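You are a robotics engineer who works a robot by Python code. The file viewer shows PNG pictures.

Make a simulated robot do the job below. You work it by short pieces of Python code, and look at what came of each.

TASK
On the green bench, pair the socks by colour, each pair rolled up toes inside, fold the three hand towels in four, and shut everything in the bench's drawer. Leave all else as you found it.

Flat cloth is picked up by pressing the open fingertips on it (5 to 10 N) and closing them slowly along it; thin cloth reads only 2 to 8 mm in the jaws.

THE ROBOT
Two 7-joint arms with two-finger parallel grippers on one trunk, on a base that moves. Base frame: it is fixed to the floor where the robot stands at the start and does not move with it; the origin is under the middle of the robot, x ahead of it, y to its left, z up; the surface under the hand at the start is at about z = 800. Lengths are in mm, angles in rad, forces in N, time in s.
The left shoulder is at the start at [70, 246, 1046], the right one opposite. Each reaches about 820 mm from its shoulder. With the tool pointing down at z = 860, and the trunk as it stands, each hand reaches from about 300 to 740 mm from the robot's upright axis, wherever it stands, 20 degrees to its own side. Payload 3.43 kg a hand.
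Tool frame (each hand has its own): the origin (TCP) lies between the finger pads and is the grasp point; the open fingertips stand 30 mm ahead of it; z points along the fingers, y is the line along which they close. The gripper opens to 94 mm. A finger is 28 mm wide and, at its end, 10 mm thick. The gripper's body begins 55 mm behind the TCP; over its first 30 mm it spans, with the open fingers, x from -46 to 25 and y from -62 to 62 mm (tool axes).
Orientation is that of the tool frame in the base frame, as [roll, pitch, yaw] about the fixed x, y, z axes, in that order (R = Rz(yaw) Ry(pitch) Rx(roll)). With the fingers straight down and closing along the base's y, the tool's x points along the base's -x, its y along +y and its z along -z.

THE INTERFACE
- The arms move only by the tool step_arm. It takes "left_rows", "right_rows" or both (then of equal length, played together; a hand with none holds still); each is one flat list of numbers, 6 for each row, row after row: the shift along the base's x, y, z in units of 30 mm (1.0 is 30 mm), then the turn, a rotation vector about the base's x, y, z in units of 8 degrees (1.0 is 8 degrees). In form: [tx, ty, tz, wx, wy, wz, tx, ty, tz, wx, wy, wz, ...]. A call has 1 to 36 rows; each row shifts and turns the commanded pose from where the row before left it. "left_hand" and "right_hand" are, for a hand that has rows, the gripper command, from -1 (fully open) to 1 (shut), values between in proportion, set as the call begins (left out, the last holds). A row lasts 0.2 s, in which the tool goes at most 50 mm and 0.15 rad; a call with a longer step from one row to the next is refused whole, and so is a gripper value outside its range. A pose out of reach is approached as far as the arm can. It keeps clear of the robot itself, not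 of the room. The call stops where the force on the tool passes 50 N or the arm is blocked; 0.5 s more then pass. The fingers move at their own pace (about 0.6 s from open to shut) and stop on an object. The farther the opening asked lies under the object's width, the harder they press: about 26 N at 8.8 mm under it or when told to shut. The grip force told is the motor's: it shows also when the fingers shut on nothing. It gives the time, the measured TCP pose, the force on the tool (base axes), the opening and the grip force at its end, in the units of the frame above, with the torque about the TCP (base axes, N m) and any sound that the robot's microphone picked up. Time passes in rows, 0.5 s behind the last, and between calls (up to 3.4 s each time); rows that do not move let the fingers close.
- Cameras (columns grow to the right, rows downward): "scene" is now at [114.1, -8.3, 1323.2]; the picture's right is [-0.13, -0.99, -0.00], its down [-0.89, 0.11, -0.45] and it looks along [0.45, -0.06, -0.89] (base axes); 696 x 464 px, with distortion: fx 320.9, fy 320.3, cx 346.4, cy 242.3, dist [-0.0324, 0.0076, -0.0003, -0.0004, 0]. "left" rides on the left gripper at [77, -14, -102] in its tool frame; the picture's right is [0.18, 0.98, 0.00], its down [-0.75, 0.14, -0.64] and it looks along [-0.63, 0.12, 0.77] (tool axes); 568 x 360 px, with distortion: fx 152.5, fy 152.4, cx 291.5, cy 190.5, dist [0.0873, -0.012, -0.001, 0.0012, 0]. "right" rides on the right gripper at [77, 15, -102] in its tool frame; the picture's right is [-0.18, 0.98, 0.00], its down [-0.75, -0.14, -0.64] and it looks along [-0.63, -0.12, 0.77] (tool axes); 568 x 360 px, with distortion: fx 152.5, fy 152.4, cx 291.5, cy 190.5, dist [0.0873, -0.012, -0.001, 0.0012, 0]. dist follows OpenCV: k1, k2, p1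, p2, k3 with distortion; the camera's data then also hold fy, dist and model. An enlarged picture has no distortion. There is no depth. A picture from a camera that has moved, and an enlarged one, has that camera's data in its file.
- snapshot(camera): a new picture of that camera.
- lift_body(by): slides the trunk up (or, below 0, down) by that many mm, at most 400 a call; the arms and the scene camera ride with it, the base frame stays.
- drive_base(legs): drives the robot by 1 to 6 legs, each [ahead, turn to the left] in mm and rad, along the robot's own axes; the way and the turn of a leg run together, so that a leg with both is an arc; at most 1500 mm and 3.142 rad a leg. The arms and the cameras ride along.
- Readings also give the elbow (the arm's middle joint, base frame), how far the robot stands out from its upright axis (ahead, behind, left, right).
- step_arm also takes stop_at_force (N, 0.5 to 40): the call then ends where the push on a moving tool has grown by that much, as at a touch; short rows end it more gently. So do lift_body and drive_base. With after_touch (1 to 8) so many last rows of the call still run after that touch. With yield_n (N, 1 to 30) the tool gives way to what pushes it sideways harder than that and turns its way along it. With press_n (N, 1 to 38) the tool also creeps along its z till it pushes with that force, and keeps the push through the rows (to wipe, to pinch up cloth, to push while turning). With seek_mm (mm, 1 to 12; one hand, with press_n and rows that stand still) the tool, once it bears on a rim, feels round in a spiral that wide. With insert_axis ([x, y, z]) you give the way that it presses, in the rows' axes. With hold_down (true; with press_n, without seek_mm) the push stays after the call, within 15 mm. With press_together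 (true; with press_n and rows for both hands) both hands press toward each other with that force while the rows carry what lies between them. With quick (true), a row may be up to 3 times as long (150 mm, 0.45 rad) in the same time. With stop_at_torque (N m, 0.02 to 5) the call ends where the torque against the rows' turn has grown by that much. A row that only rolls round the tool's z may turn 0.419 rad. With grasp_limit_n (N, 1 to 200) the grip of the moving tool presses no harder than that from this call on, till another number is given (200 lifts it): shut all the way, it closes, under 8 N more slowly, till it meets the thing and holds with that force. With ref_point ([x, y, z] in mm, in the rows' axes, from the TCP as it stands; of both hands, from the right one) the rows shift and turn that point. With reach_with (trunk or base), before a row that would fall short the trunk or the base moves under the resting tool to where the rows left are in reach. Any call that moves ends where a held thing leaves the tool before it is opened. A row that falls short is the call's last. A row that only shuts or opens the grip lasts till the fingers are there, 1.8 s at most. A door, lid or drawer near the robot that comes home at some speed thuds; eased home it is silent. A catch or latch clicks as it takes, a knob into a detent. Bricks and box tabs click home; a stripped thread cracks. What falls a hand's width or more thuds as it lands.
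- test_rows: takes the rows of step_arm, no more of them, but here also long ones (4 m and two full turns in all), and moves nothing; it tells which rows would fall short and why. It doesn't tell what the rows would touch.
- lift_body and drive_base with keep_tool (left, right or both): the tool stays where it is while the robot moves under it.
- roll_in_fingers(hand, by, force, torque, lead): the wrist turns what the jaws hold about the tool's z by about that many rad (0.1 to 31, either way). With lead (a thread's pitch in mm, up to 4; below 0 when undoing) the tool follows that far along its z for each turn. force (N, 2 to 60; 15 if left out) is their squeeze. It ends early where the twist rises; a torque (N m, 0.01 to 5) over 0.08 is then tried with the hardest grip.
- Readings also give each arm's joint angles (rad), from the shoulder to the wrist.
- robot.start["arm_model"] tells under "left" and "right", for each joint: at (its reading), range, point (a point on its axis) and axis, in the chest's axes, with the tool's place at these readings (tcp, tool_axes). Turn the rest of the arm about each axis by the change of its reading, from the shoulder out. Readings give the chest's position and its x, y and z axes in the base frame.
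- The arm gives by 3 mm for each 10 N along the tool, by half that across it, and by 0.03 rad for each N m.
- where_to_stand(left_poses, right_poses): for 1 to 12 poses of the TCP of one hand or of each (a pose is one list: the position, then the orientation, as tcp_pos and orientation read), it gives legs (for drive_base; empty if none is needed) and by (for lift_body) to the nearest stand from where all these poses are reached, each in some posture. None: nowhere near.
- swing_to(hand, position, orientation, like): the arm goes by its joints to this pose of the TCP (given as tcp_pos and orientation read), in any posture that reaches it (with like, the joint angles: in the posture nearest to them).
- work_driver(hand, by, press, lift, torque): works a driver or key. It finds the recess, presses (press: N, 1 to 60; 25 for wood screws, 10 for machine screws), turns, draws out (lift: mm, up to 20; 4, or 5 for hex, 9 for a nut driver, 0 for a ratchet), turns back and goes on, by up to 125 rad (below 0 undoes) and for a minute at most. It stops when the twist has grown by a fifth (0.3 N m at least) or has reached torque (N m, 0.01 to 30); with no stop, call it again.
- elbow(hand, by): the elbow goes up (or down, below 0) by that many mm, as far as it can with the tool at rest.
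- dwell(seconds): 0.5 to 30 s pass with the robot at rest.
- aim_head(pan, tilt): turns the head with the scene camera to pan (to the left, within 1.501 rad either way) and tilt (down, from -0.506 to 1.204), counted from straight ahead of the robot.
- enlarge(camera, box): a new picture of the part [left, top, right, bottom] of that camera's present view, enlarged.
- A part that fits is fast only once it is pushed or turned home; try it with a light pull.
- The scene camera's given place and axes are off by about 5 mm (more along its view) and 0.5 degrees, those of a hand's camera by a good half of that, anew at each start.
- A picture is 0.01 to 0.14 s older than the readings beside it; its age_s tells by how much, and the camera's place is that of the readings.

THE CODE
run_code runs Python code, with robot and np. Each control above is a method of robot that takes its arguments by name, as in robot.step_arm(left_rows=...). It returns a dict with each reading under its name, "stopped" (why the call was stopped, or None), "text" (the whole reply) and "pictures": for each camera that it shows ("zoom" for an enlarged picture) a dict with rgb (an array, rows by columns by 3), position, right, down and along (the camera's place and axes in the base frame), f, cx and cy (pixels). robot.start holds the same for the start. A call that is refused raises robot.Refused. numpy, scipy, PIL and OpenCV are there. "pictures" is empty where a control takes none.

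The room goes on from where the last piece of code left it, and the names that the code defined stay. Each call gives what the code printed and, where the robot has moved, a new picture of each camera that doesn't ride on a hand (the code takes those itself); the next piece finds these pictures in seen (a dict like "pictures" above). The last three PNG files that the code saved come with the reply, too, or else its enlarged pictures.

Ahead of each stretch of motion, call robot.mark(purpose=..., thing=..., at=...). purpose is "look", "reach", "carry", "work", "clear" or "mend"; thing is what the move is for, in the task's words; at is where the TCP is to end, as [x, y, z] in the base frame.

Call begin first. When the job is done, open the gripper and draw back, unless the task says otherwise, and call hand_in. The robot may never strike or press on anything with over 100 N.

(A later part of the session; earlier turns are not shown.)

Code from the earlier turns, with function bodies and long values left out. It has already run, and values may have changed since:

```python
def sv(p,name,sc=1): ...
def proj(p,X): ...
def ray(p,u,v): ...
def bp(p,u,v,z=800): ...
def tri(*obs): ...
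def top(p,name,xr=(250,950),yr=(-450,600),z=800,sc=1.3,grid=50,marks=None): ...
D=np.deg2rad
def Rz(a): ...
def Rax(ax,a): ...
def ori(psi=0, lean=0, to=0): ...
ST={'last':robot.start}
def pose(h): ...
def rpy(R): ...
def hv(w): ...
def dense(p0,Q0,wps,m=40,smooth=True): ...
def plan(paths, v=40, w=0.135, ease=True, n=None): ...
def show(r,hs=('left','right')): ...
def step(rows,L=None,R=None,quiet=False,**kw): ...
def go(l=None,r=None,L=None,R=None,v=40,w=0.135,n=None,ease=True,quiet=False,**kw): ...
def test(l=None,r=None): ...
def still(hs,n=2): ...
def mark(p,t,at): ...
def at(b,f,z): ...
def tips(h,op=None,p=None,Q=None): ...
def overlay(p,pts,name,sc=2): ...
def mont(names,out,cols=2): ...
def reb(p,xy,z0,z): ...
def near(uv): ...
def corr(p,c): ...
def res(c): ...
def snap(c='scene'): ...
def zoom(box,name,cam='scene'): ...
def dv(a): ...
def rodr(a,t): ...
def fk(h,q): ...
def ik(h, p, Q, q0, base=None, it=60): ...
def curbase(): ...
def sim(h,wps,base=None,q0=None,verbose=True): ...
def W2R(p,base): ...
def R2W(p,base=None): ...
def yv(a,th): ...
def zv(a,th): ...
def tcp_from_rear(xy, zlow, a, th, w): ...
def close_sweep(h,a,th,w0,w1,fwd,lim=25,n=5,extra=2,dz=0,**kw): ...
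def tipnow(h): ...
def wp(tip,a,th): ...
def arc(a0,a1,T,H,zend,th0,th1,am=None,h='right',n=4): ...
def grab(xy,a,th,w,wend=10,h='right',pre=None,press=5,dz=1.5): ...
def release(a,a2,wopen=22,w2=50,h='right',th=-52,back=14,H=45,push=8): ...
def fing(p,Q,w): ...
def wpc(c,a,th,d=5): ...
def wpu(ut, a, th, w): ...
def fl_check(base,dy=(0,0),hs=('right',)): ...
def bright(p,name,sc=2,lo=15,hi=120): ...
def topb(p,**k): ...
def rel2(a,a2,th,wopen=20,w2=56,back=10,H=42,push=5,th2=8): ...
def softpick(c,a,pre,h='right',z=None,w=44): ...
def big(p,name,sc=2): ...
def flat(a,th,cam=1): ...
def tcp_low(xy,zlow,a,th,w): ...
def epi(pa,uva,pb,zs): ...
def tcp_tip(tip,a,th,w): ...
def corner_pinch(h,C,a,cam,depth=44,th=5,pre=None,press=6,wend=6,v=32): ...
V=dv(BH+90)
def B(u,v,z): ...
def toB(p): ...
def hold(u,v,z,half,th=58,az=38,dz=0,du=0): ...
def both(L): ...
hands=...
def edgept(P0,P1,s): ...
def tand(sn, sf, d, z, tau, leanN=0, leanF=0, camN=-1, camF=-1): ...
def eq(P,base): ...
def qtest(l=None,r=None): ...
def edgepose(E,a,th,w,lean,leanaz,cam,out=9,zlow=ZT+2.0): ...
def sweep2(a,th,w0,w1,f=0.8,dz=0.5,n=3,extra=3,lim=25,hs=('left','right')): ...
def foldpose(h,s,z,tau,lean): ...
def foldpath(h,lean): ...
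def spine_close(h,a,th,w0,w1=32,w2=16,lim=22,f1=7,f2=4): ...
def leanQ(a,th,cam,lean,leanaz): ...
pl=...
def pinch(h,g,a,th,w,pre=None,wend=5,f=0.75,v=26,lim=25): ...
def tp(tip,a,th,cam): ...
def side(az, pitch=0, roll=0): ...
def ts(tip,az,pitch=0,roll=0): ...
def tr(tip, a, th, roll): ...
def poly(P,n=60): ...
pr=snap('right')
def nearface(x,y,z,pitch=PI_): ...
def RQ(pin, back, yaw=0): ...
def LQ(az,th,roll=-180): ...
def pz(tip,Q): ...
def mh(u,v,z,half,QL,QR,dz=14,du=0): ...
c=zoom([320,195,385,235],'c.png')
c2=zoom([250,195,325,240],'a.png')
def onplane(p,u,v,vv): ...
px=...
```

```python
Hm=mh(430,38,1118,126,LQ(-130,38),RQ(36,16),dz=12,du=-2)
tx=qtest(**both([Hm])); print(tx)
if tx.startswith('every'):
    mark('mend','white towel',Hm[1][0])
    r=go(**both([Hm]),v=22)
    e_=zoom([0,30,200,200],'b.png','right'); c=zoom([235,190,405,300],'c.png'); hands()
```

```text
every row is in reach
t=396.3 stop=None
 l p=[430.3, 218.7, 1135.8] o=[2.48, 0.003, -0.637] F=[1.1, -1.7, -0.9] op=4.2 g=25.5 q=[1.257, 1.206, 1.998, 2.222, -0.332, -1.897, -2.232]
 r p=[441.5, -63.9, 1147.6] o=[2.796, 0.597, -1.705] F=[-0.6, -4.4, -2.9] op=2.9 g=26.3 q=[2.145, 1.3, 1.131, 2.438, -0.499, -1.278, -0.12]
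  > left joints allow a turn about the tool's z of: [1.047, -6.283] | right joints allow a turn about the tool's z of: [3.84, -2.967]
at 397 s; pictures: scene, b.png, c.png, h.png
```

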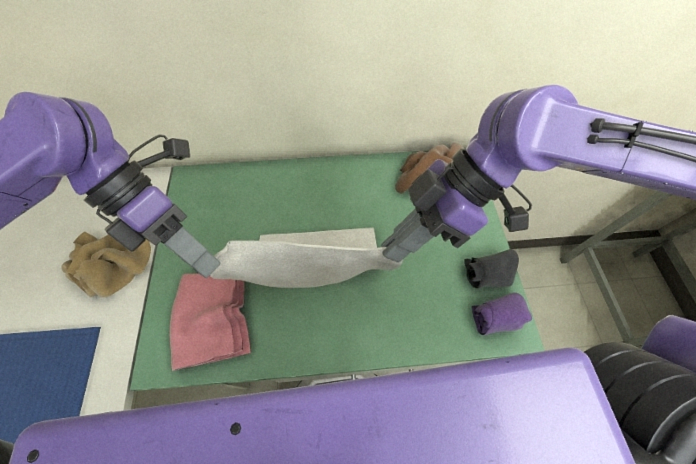

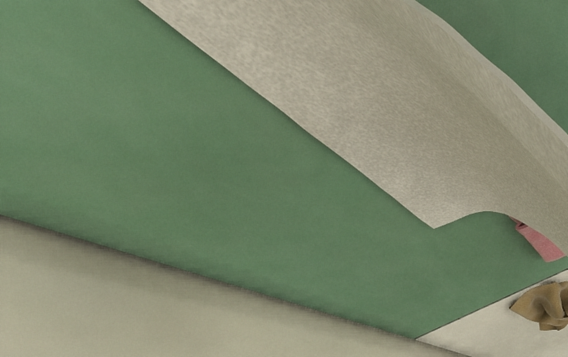

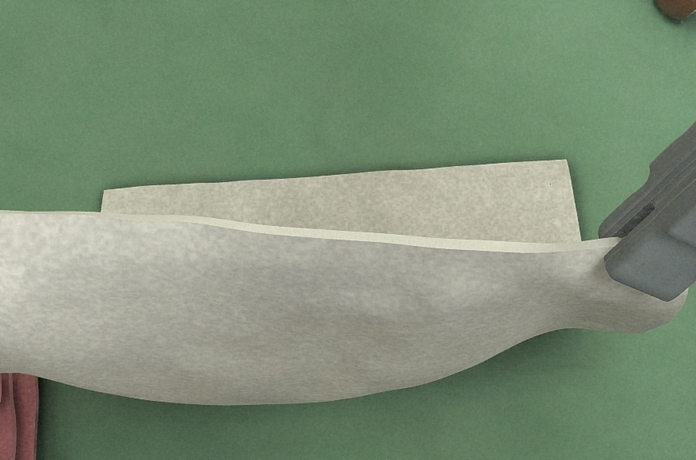

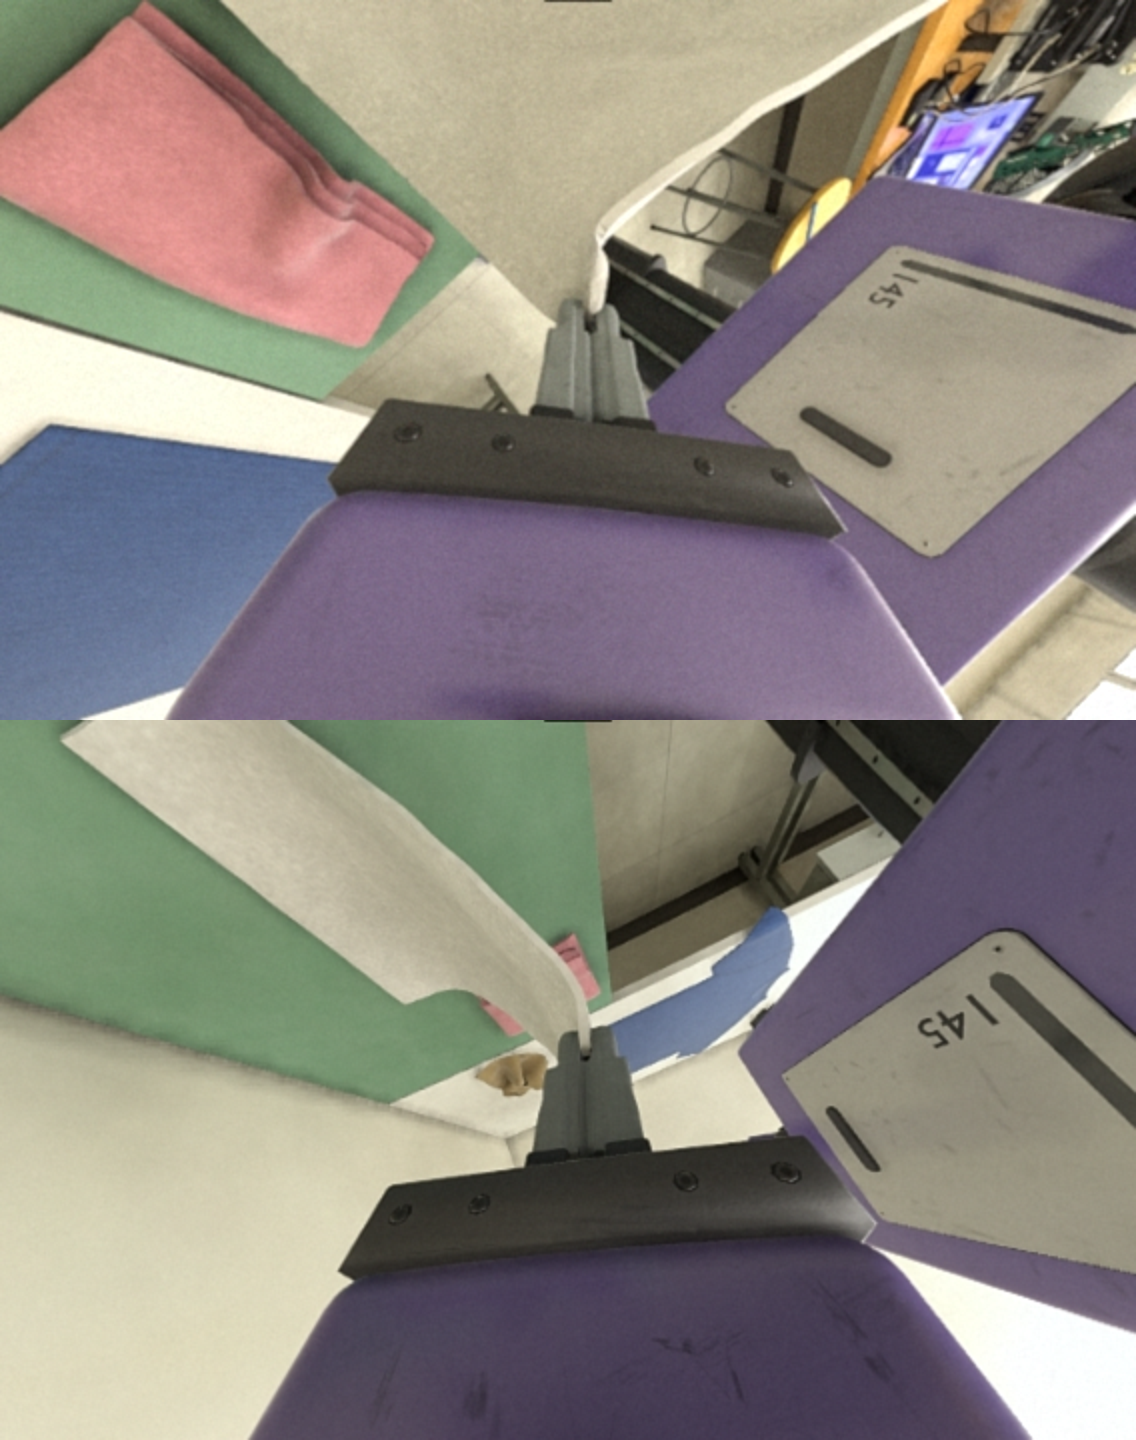

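```python
FLc=toB(bp(c,104,190,804)); FRc=toB(bp(c,567,160,804)); print(FLc,FRc)
uL=FLc[0]-27; uR=FRc[0]-20; vc=((FLc[1]-5)+(FRc[1]+18))/2; um=(uL+uR)/2; du=uR-uL; print(um,du,vc,(FLc[1]-5-FRc[1]-18)/2)
QLf=LQ(-122,33); QRf=RQ(20,15)
F1=[mh(418,38,1015,126,LQ(-132,38),RQ(34,20),dz=10,du=0),mh(440,vc,945,127,LQ(-130,38),RQ(30,20),dz=8,du=du/3),mh(um-95,vc,885,129,LQ(-126,35),RQ(24,18),dz=4,du=du*.7),mh(um-28,vc,852,130,QLf,QRf,dz=2,du=du),mh(um,vc,830,130,QLf,QRf,dz=0,du=du)]
ex=[mh(um+2,vc,815,131,QLf,QRf,dz=0,du=du),mh(um+25,vc,830,150,QLf,QRf,dz=0,du=du)]
tx=qtest(**both(F1+ex)); print(tx)
if tx.startswith('every'):
    mark('work','white towel',F1[-1][1][0])
    r=go(**both(F1),v=24)
    c=zoom([235,205,405,325],'c.png'); hands(); p=snap('scene'); top(p,'t.png',xr=(380,760),yr=(-200,300),sc=2.2,z=806)
```

```text
[652.0974608  171.43540405 804.        ] [ 649.92142782 -119.53231832  804.        ]
627.5094443082625 4.823967013886431 32.4515428691724 133.98386118554663
every row is in reach
t=401.3 stop=None
 l p=[621.2, 229.2, 854.6] o=[2.56, -0.007, -0.499] F=[1.0, -3.7, -0.3] op=4.2 g=26.4 q=[0.963, 0.581, 1.845, 1.141, -0.915, -1.634, -2.857]
 r p=[642.2, -52.2, 857.6] o=[2.866, 0.346, -1.606] F=[-0.2, -1.9, -1.6] op=2.9 g=26.1 q=[1.445, 0.555, 1.072, 1.323, -0.705, -1.126, -0.684]
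  > left joints allow a turn about the tool's z of: [0.175, -6.283] | right joints allow a turn about the tool's z of: [4.538, -2.443]
at 401 s; pictures: scene, c.png, h.png, t.png
```

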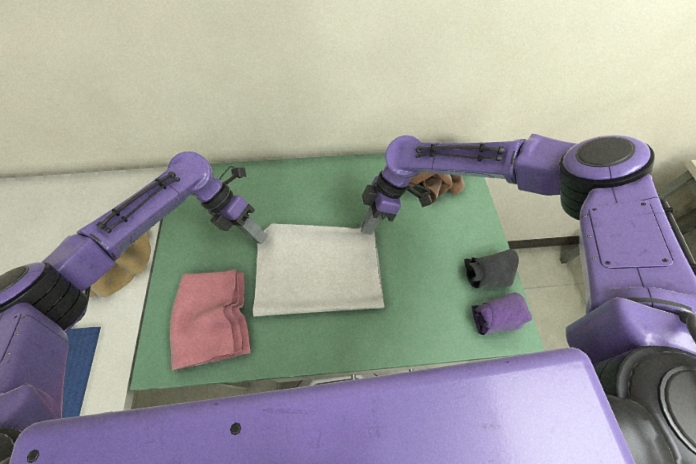

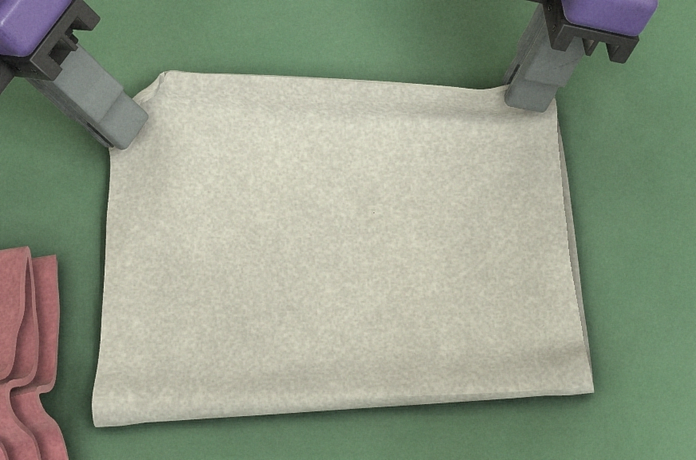

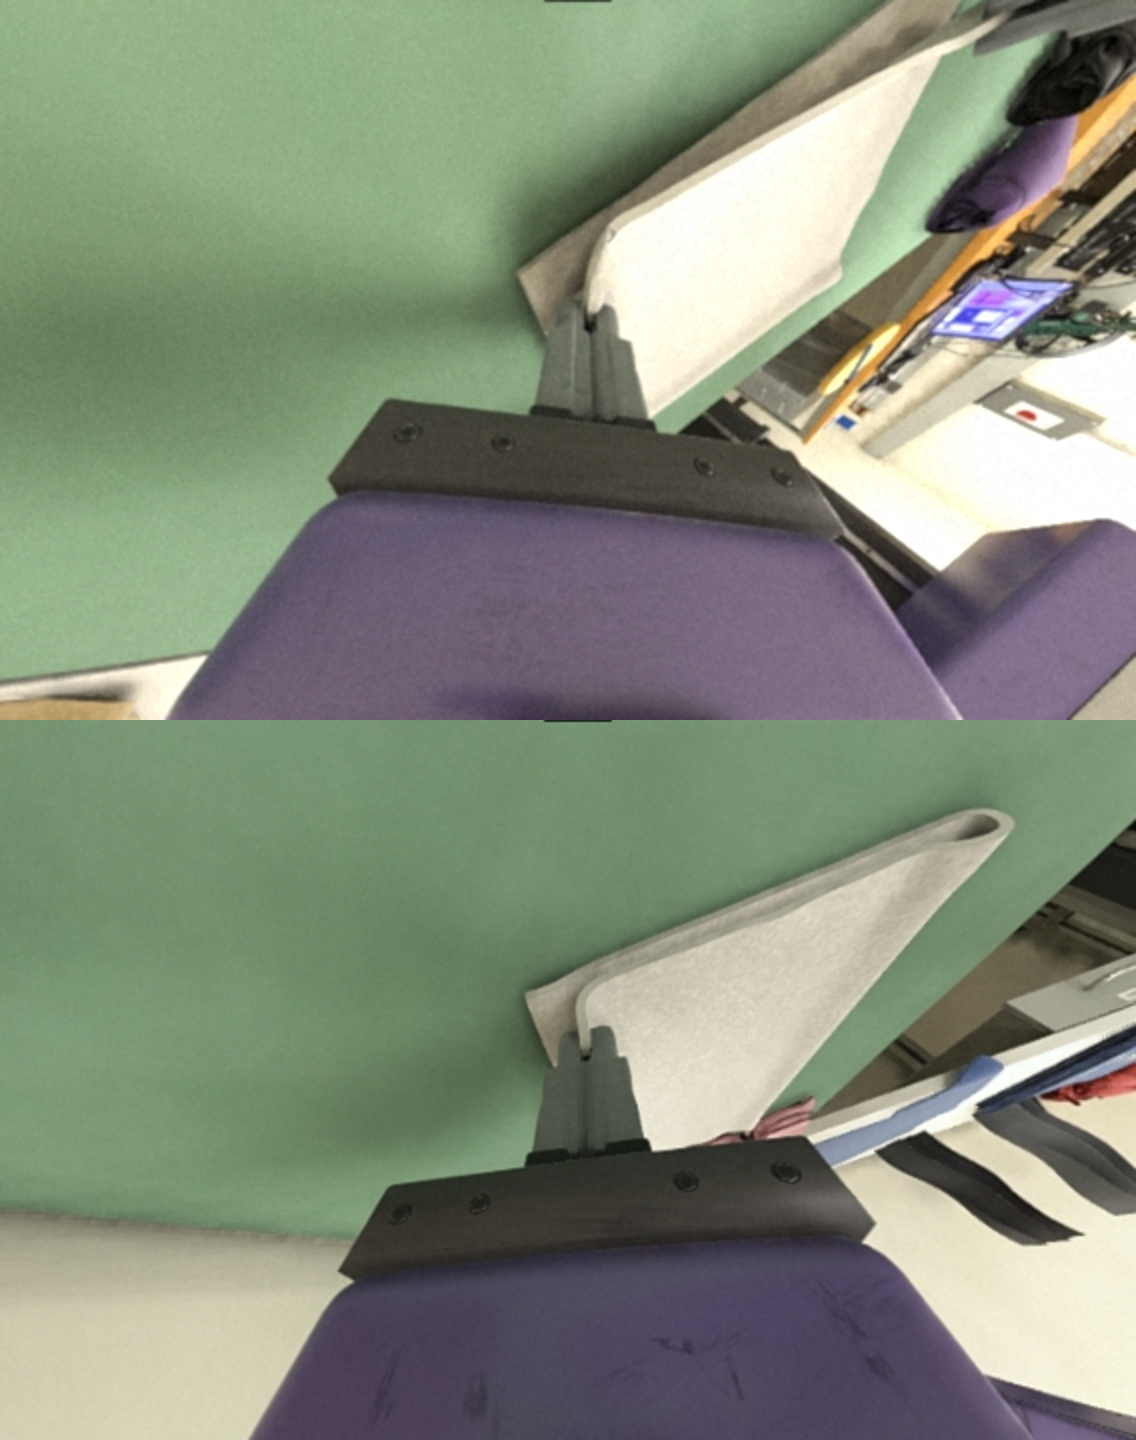

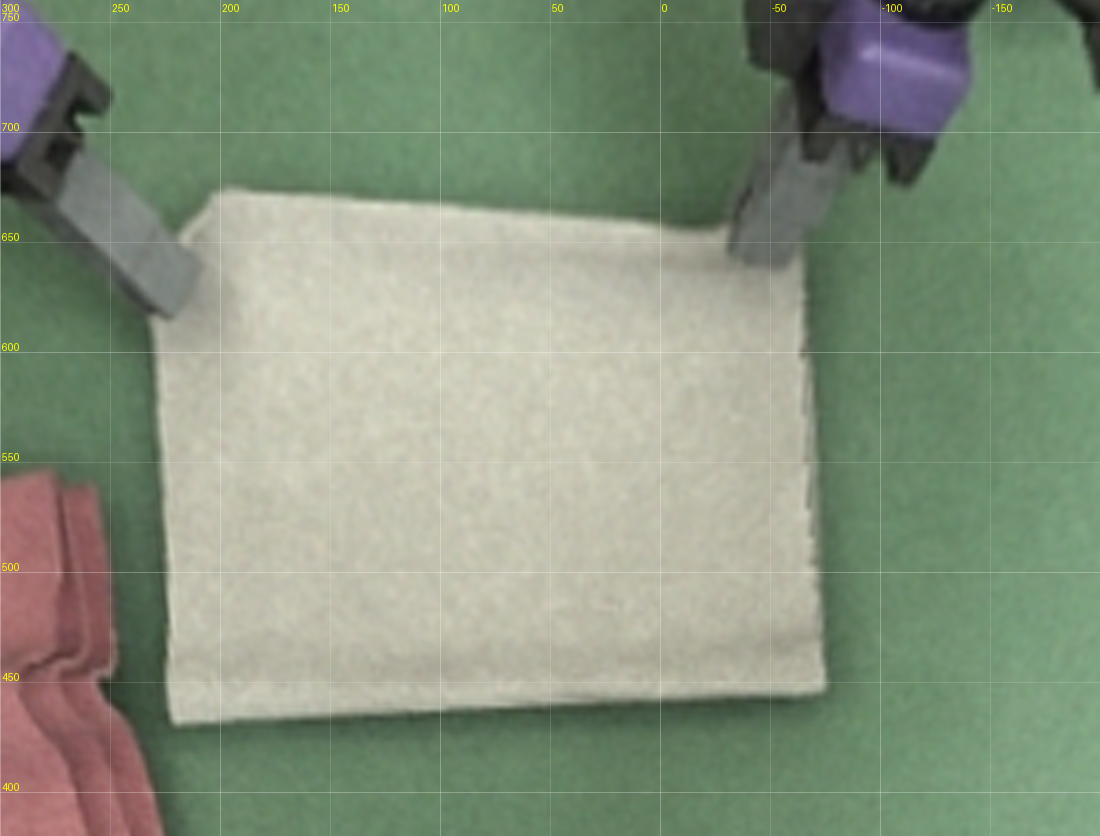

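```python
X,er=tri((c,166,72),(pl,305.8,113.8)); print(toB(X),er, toB(bp(pl,258,135.5,803)), toB(bp(pr,262.5,136,803)))
X2,er=tri((c,556,100),(pr,292,137)); print(toB(X2),er)
print(toB(tipnow('left')),toB(tipnow('right')))
```

```text
[666.25674355 135.4660704  832.76203068] [0.46771343266404275, 0.4677134326639701] [656.45416105 170.61772312 803.        ] [ 646.18348515 -119.23058734  803.        ]
[ 625.47538958 -119.85517686  823.07211487] [4.292572008267434, 4.292572008267224]
[625.20120845 161.63622611 829.53295084] [629.50624462 -95.95203348 830.44288305]
at 401 s; pictures: none, as the robot has not moved
```

```python
tl=B(612,159,817); trr=B(627,-99,816)
r=go(l=[pz(tl,QLf)],r=[pz(trr,QRf)],v=10,quiet=True)
mark('clear','white towel',trr+[25,-10,70])
r=go(l=[pz(tl+[0,0,4],QLf)],r=[pz(trr+[3,0,3],QRf)],L=20,R=22,n=3,quiet=True)
Wl=[pz(B(634,181,822),LQ(-116,30)),pz(B(640,192,860),LQ(-108,22))]; Wr=[pz(B(655,-101,820),RQ(18,10)),pz(B(658,-108,860),RQ(12,4))]
tx=qtest(Wl,Wr); print(tx)
if tx.startswith('every'):
    r=go(l=Wl,r=Wr,v=15)
    c=zoom([235,205,405,325],'c.png'); hands(); p=snap('scene'); top(p,'t.png',xr=(380,760),yr=(-200,300),sc=2.2,z=808)
```

```text
every row is in reach
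t=406.2 stop=None
 l p=[629.4, 256.4, 887.5] o=[2.758, -0.004, -0.248] F=[0.7, -1.3, 0.6] op=20.2 g=0.1 q=[1.04, 0.745, 1.785, 1.405, -1.108, -1.494, -2.51]
 r p=[666.1, -59.1, 889.3] o=[3.068, 0.206, -1.518] F=[-0.1, -4.7, -2.5] op=21.9 g=0.0 q=[1.635, 0.534, 0.939, 1.456, -0.913, -1.028, -0.529]
  > left joints allow a turn about the tool's z of: [0.524, -6.283] | right joints allow a turn about the tool's z of: [4.712, -2.618]
at 406 s; pictures: scene, c.png, h.png, t.png
```

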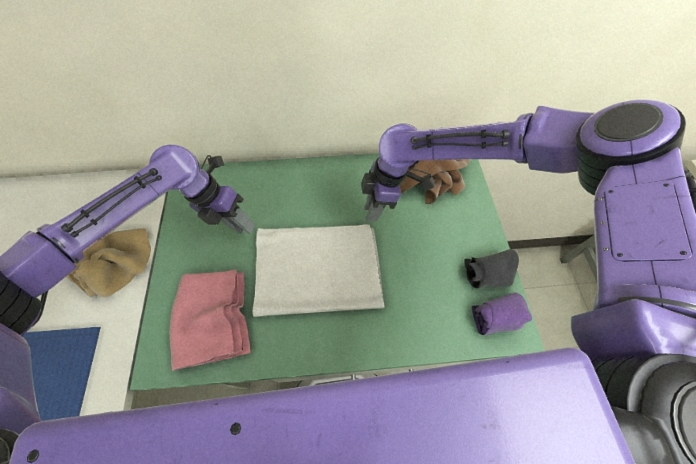

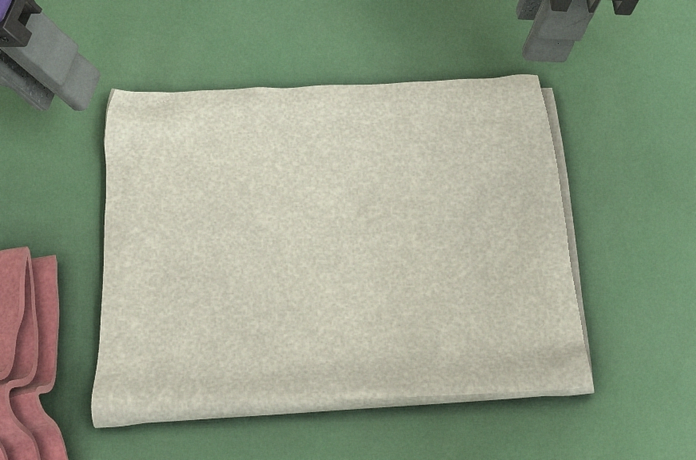

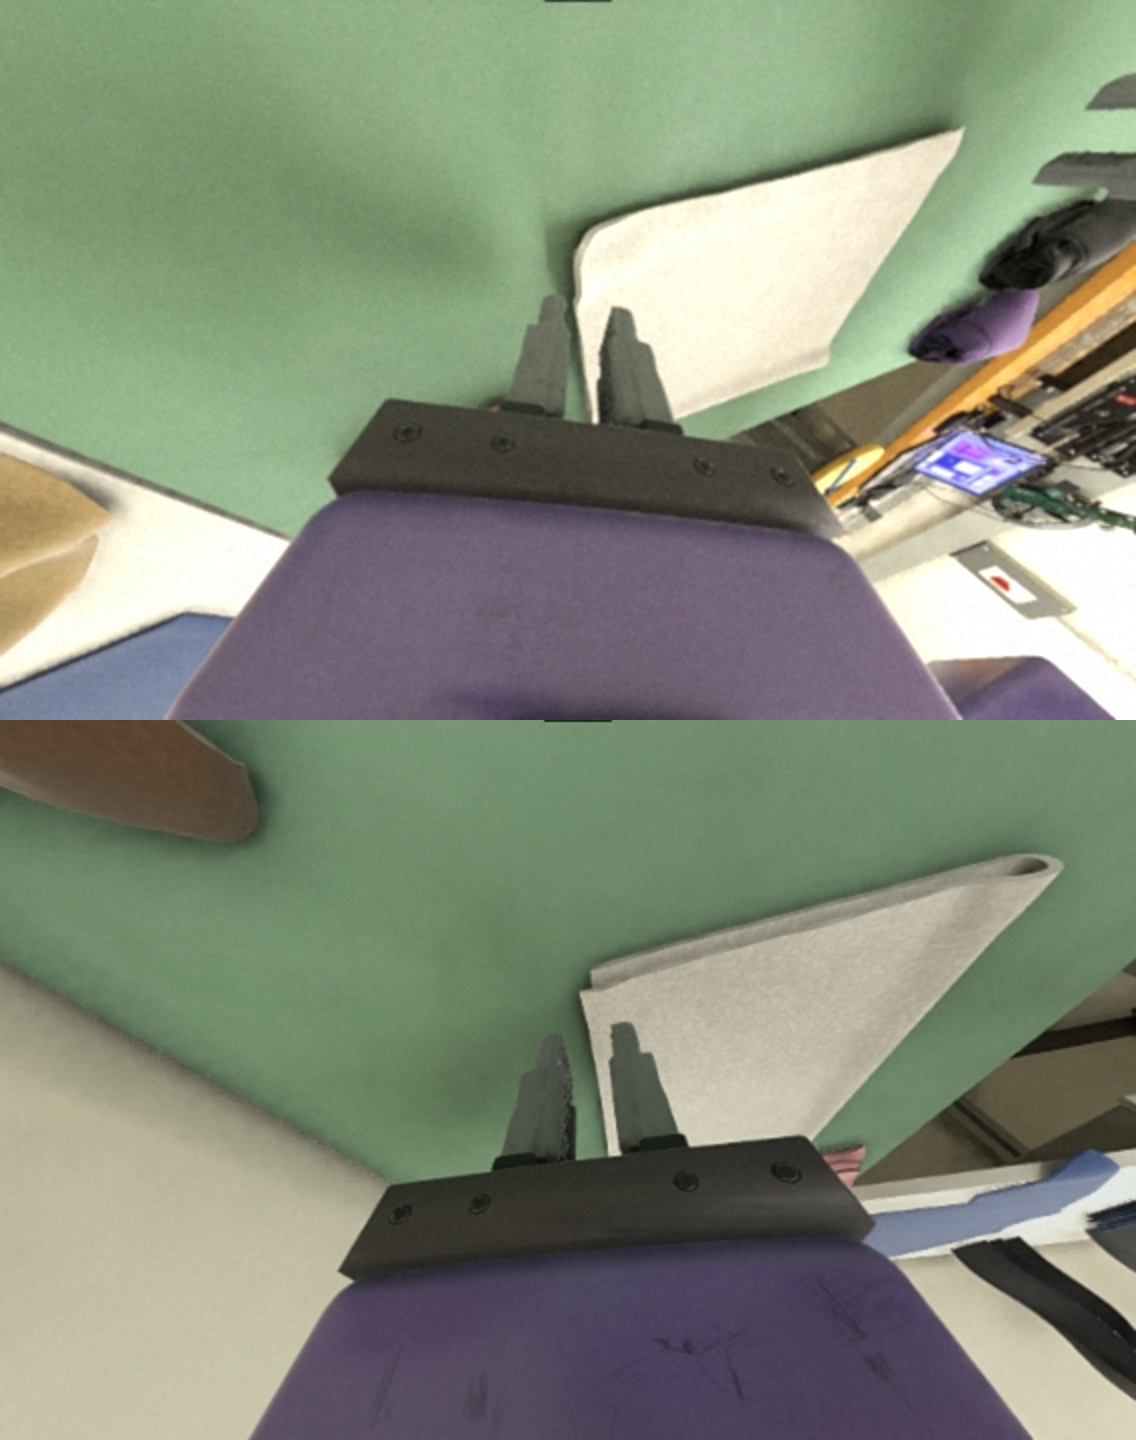

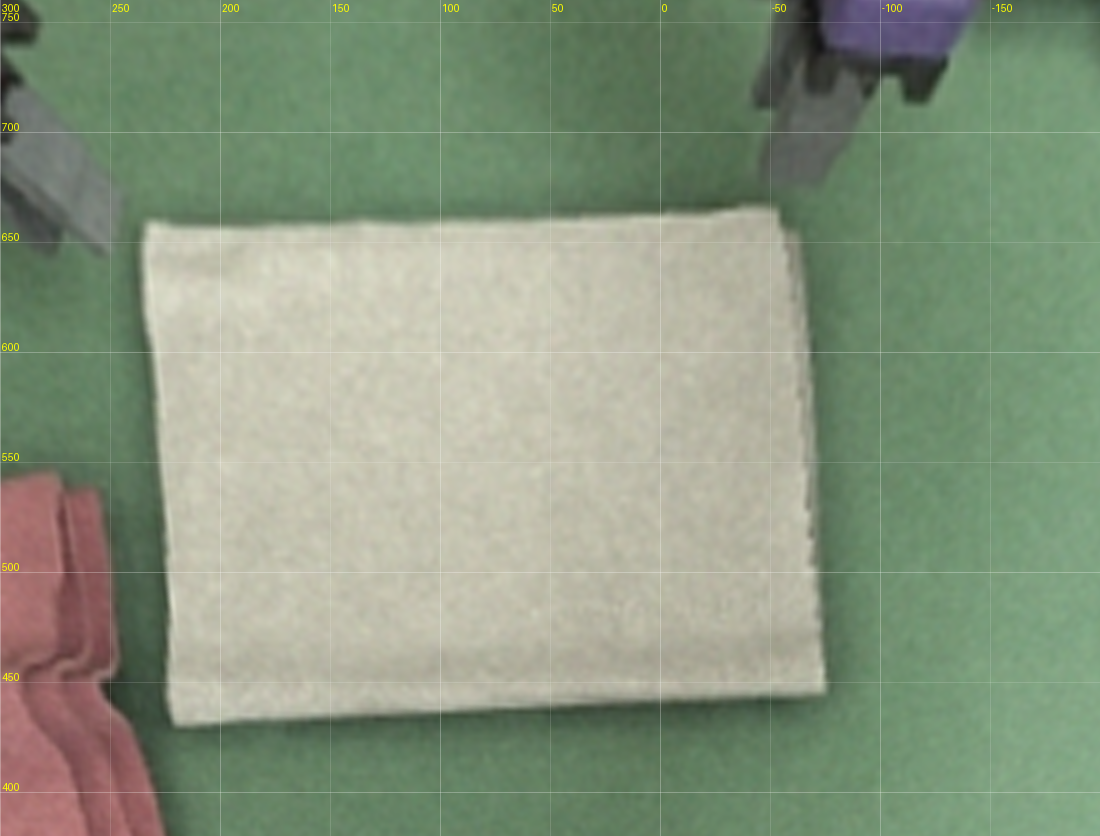

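```python
ea=3.0; a_in=ea+90
En=bp(c,586,318,804); Ef=bp(c,560,130,804); Ln=bp(c,99,350,808); Lf=bp(c,105,150,808); print(En,Ef,Ln,Lf)
def tandem(En,Ef,Ln,Lf,a_in,ea,cam,leanN=8,leanF=0,w=58,th=6.5):
    gn=edgepose(En,a_in,th,w,leanN,ea,cam,zlow=799.0); gf=edgepose(Ef,a_in,th,w,leanF,ea,cam,zlow=799.0)
    out=[]
    for g,E,L,lean in((gn,En,Ln,leanN),(gf,Ef,Lf,leanF)):
        t0=E+36*dv(a_in); S=(L-E)@dv(a_in)-36-48
        W=[(g[0]+[0,0,30],g[1]),g]
        for s,z,tau in[(0.3*S,868,-7),(0.62*S,873,-17),(S,826,-25),(S+38,830,-12),(S+50,862,-4)]:
            t=t0+s*dv(a_in); t[2]=z; W.append(pz(t,leanQ(a_in,tau,cam,lean,ea)))
        out.append(W)
    return out
Wn,Wf=tandem(En,Ef,Ln,Lf,a_in,ea,1)
b0=curbase()
for cz in (1256,1200,1160,1130):
    base=(b0[0],b0[1],b0[2],cz)
    pre_r=[(Wn[0][0]+[60,-40,30],Rz(-40)@Wn[0][1])]; pre_l=[(Wf[0][0]+[0,150,40],Wf[0][1])]
    print(cz,qtest([eq(x,base) for x in pre_l+Wf],[eq(x,base) for x in pre_r+Wn])[:500])
```

```text
[492.09669736 -75.08084205 804.        ] [623.65999934 -67.54956023 804.        ] [476.27574567 221.64404667 808.        ] [612.00850321 232.26801981 808.        ]
1256 left hand would fall short: row 3 (row 3: the arm would meet the robot's body; short by 16.0 mm and 0.0 rad; another posture of the arm reaches the last pose; with reach_with the robot looks for a place from which the rows are in reach)
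right hand would fall short: row 6, 7 (row 6: the arm would meet the robot's body; short by 23.0 mm and 0.035 rad; another posture of the arm reaches the last pose; with reach_with the robot looks for a place from which the rows are in reach)
1200 every row is in reach
1160 every row is in reach
1130 every row is in reach
at 406 s; pictures: scene
```

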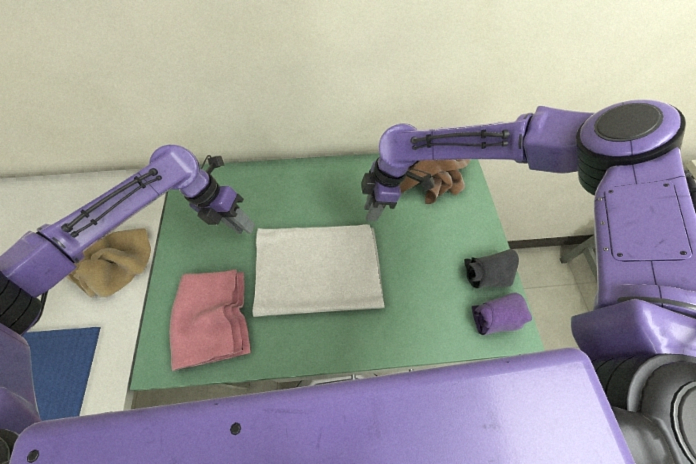

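```python
gn,gf=Wn[1],Wf[1]
Wr=[(np.array([600,-85,930.]),Rz(-55)@flat(a_in,8,1)),(gn[0]+[0,0,116],gn[1])]
Wl=[(np.array([622,170,935.]),flat(a_in-8,-10,1)),(gf[0]+[0,0,116],gf[1])]
tx=qtest(Wl,Wr); print(tx)
if tx.startswith('every'):
    mark('reach','white towel',gf[0])
    r=go(l=Wl,r=Wr,L=58,R=58,v=42,w=0.145,quiet=True)
    r=robot.lift_body(by=-86); ST['last']=r
    r=go(l=[(gf[0]+[0,0,5],gf[1])],r=[(gn[0]+[0,0,5],gn[1])],v=20)
    hands()
```

```text
every row is in reach
t=412.0 stop=None
 l p=[623.1, -51.1, 837.6] o=[-3.026, 0.002, 0.051] F=[-0.4, -1.1, 1.0] op=58.2 g=0.0 q=[1.309, -0.264, 1.454, 0.883, -1.232, -1.785, -1.457]
 r p=[486.3, -58.8, 839.7] o=[-3.025, -0.138, 0.052] F=[0.2, -7.1, -3.7] op=57.9 g=0.0 q=[1.848, 0.709, 0.798, 2.316, -1.735, -1.056, -1.1]
  > left joints allow a turn about the tool's z of: [1.571, -4.538] | right joints allow a turn about the tool's z of: [4.014, -1.92]
at 412 s; pictures: scene, h.png
```

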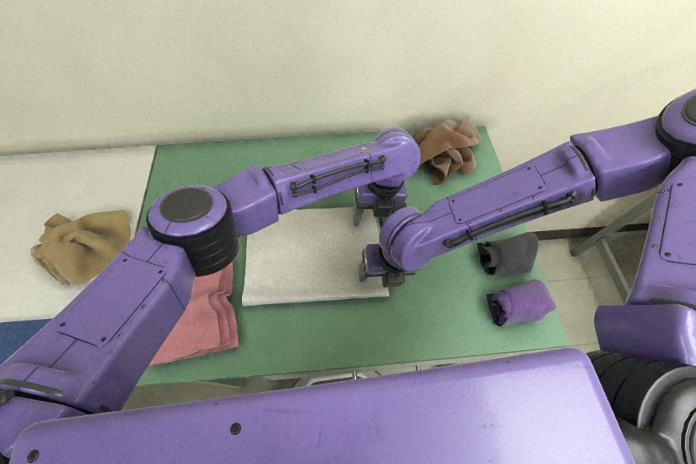

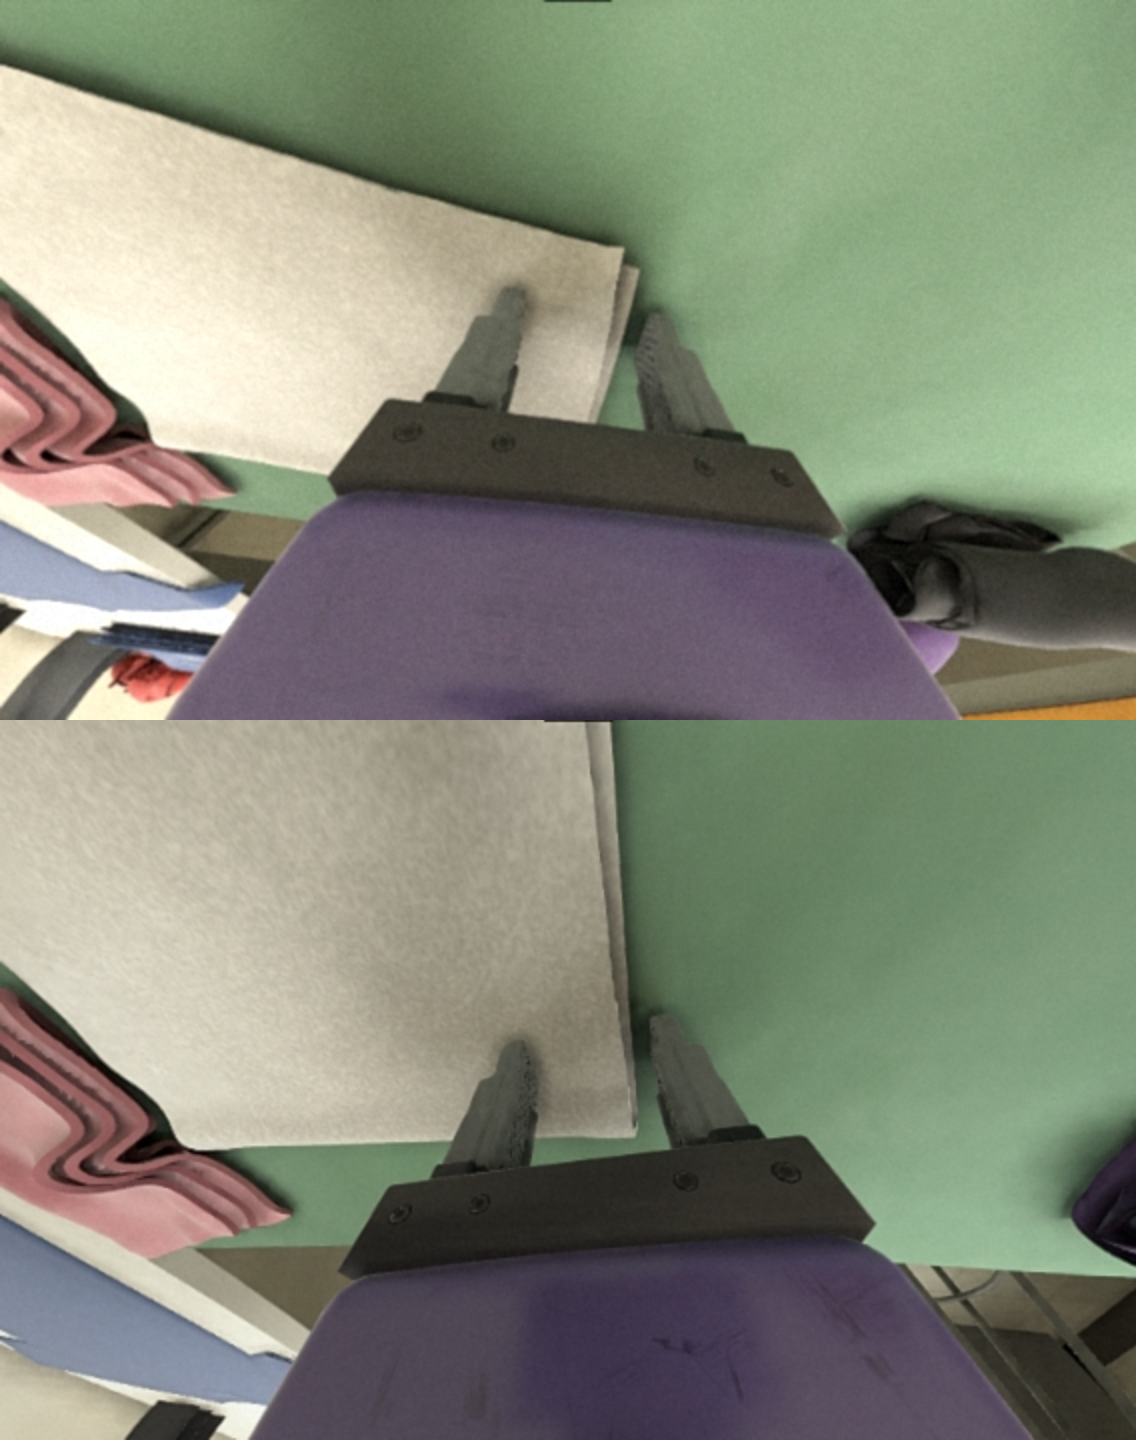

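```python
def press_close(a,th,w,hs=('left','right'),wend=12,f=0.9,down=5,Ft=6):
    F0={h:np.array(ST['last'][h+'_ft_force']) for h in hs}
    r=step({h:np.array([[0,0,-down/30,0,0,0],[0]*6]) for h in hs},quiet=True)
    rows={}
    for h in hs:
        dF=np.array(r[h+'_ft_force'])-F0[h]; print(h,'low',tips(h)[:,2].min().round(1),dF.round(1))
        rw=np.zeros((6,6)); d=dv(a)*(w-wend)/2*f-[0,0,(w-wend)/2*np.sin(D(th))-0.8]; rw[:3,:3]=d/3/30
        rw[0,2]+=np.clip((dF[2]-Ft)*0.33,-2,2)/30; rows[h]=rw
    return step(rows,**{h[0].upper():0 for h in hs},grasp_limit_n=25)
r=press_close(a_in,6.5,58)
hands(); c=zoom([225,185,405,315],'c.png')
```

```text
left low 799.8 [ 1.2 -0.5  3.1]
right low 799.9 [ 1.  -0.5  3.9]
t=414.2 stop=None
 l p=[620.8, -35.2, 834.6] o=[-3.037, -0.004, 0.054] F=[0.3, -8.9, 10.2] op=11.6 g=25.9 q=[1.299, -0.176, 1.463, 0.991, -1.26, -1.77, -1.438]
 r p=[484.6, -41.5, 835.7] o=[-3.032, -0.145, 0.056] F=[1.5, -15.4, 8.0] op=7.5 g=25.7 q=[1.805, 0.628, 0.838, 2.276, -1.733, -1.077, -1.042]
  > left joints allow a turn about the tool's z of: [1.571, -4.712] | right joints allow a turn about the tool's z of: [4.014, -3.142]
at 414 s; pictures: scene, h.png, c.png
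```

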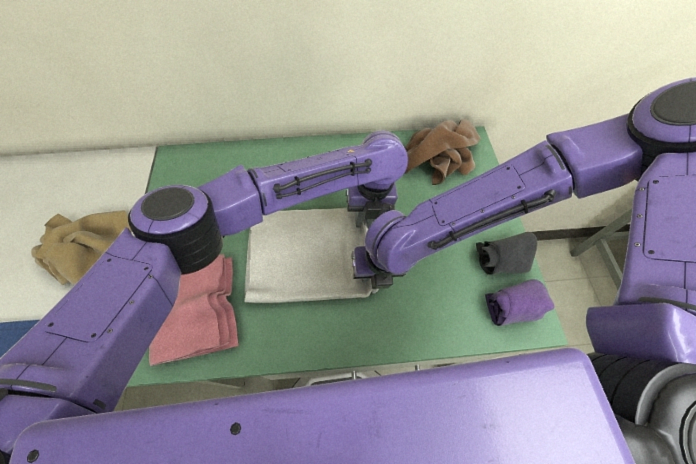

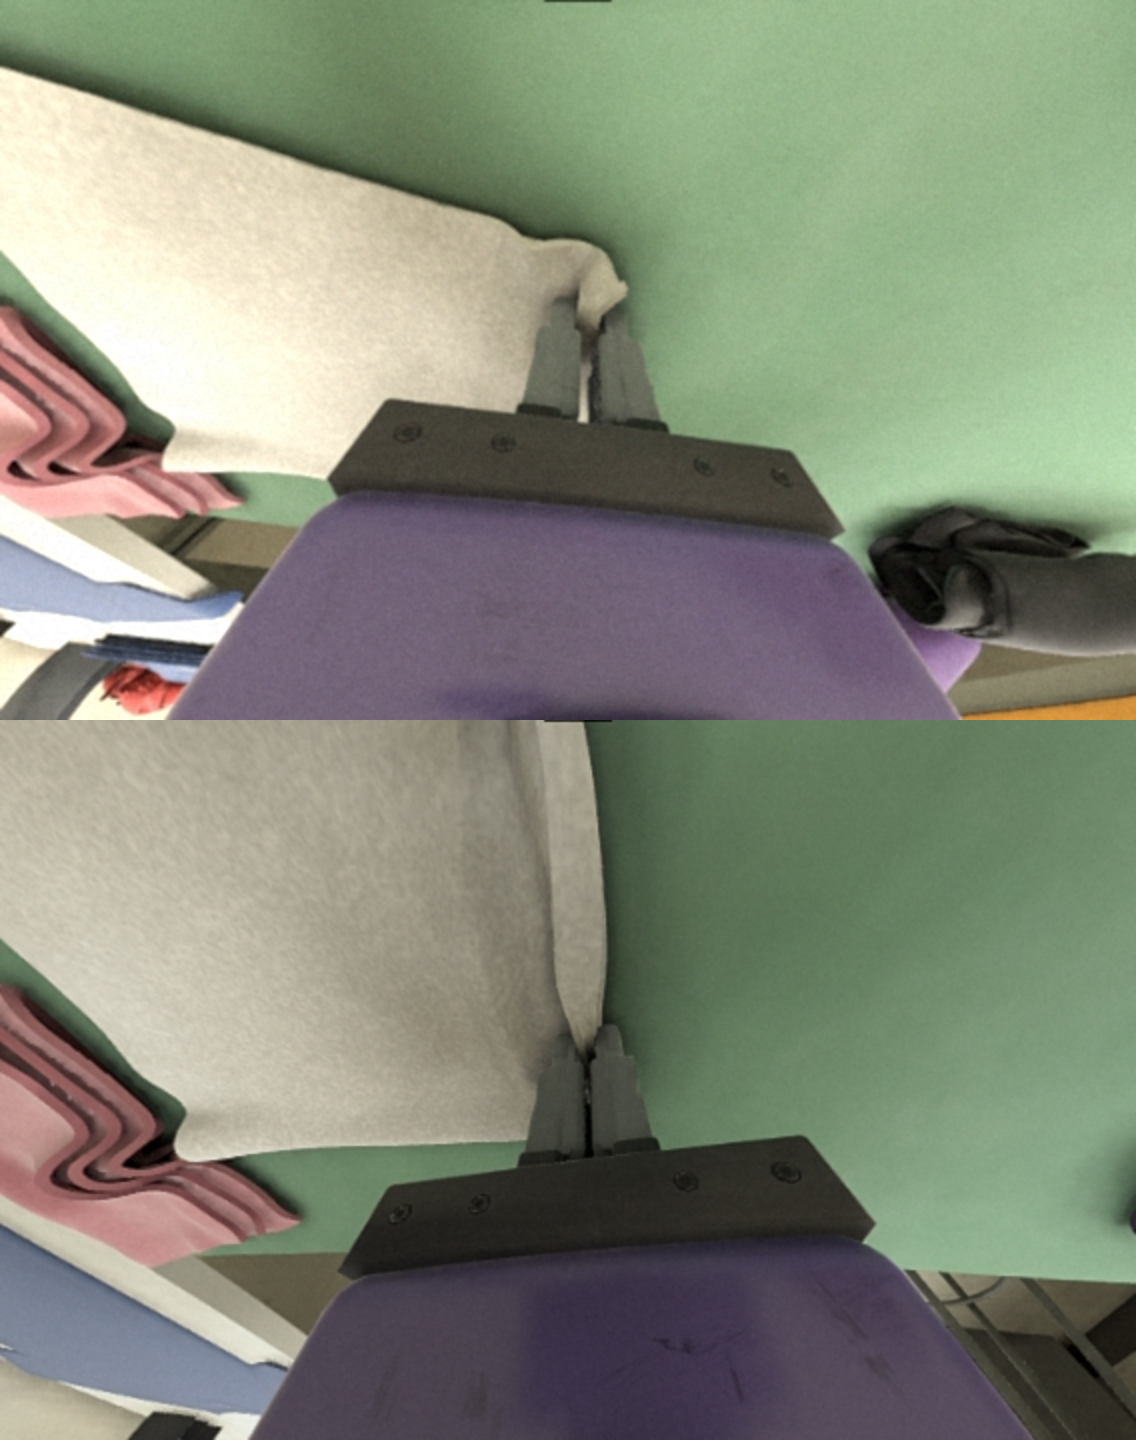

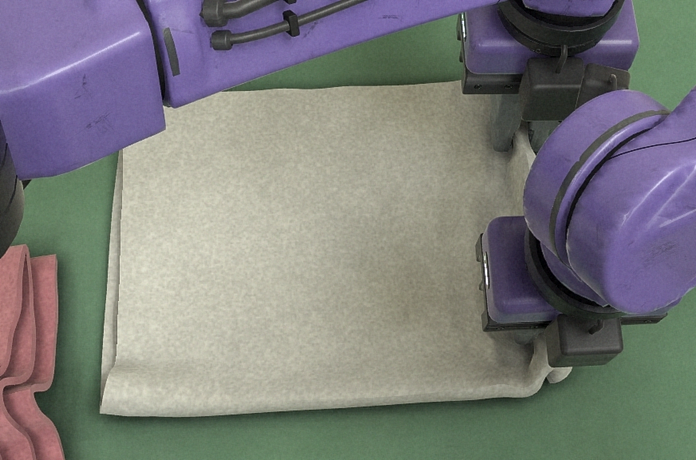

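```python
Ln=bp(c,105,335,804); Lf=bp(c,118,150,804); print(Ln,Lf)
T0={h:tipnow(h) for h in('left','right')}; e=dv(a_in)
dist={'right':(Ln-T0['right'])@e,'left':(Lf-T0['left'])@e}; print(T0,dist)
CAM=1
def foldpose(h,s,z,tau,lean):
    t=T0[h]+e*s; t[2]=z
    return pz(t,leanQ(a_in,tau,CAM,lean,ea))
def foldpath(h,lean,off=50):
    S=dist[h]-off
    return [foldpose(h,f*S,z,tau,lean) for f,z,tau in[(0.05,837,2),(0.3,870,-7),(0.62,875,-17),(0.9,855,-25),(1,835,-25)]]
Wl=foldpath('left',0); Wr=foldpath('right',8)
tx=qtest(Wl,Wr); print(tx)
if tx.startswith('every'):
    mark('work','white towel',Wl[-1][0])
    r=go(l=Wl,r=Wr,v=22)
    hands(); c=zoom([215,185,395,315],'c.png')
```

```text
[485.90436494 220.10637957 804.        ] [613.30157708 226.99637679 804.        ]
{'left': array([620.75012079, -32.06606228, 804.7641835 ]), 'right': array([488.71836175, -37.98277648, 806.19291212])} {'right': np.float64(257.8827270488824), 'left': np.float64(259.09722965823624)}
every row is in reach
t=417.4 stop=None
 l p=[610.1, 194.2, 857.0] o=[2.711, 0.0, 0.047] F=[0.5, -1.4, 0.5] op=11.1 g=26.3 q=[1.075, 0.803, 1.794, 1.7, -1.216, -1.386, -2.012]
 r p=[474.3, 185.6, 858.8] o=[2.711, -0.134, 0.047] F=[1.2, -6.5, -2.7] op=6.9 g=26.4 q=[1.548, -0.407, 1.154, 1.22, -0.871, -1.986, -0.778]
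  > left joints allow a turn about the tool's z of: [1.047, -6.283] | right joints allow a turn about the tool's z of: [3.665, -2.618]
at 417 s; pictures: scene, h.png, c.png
```

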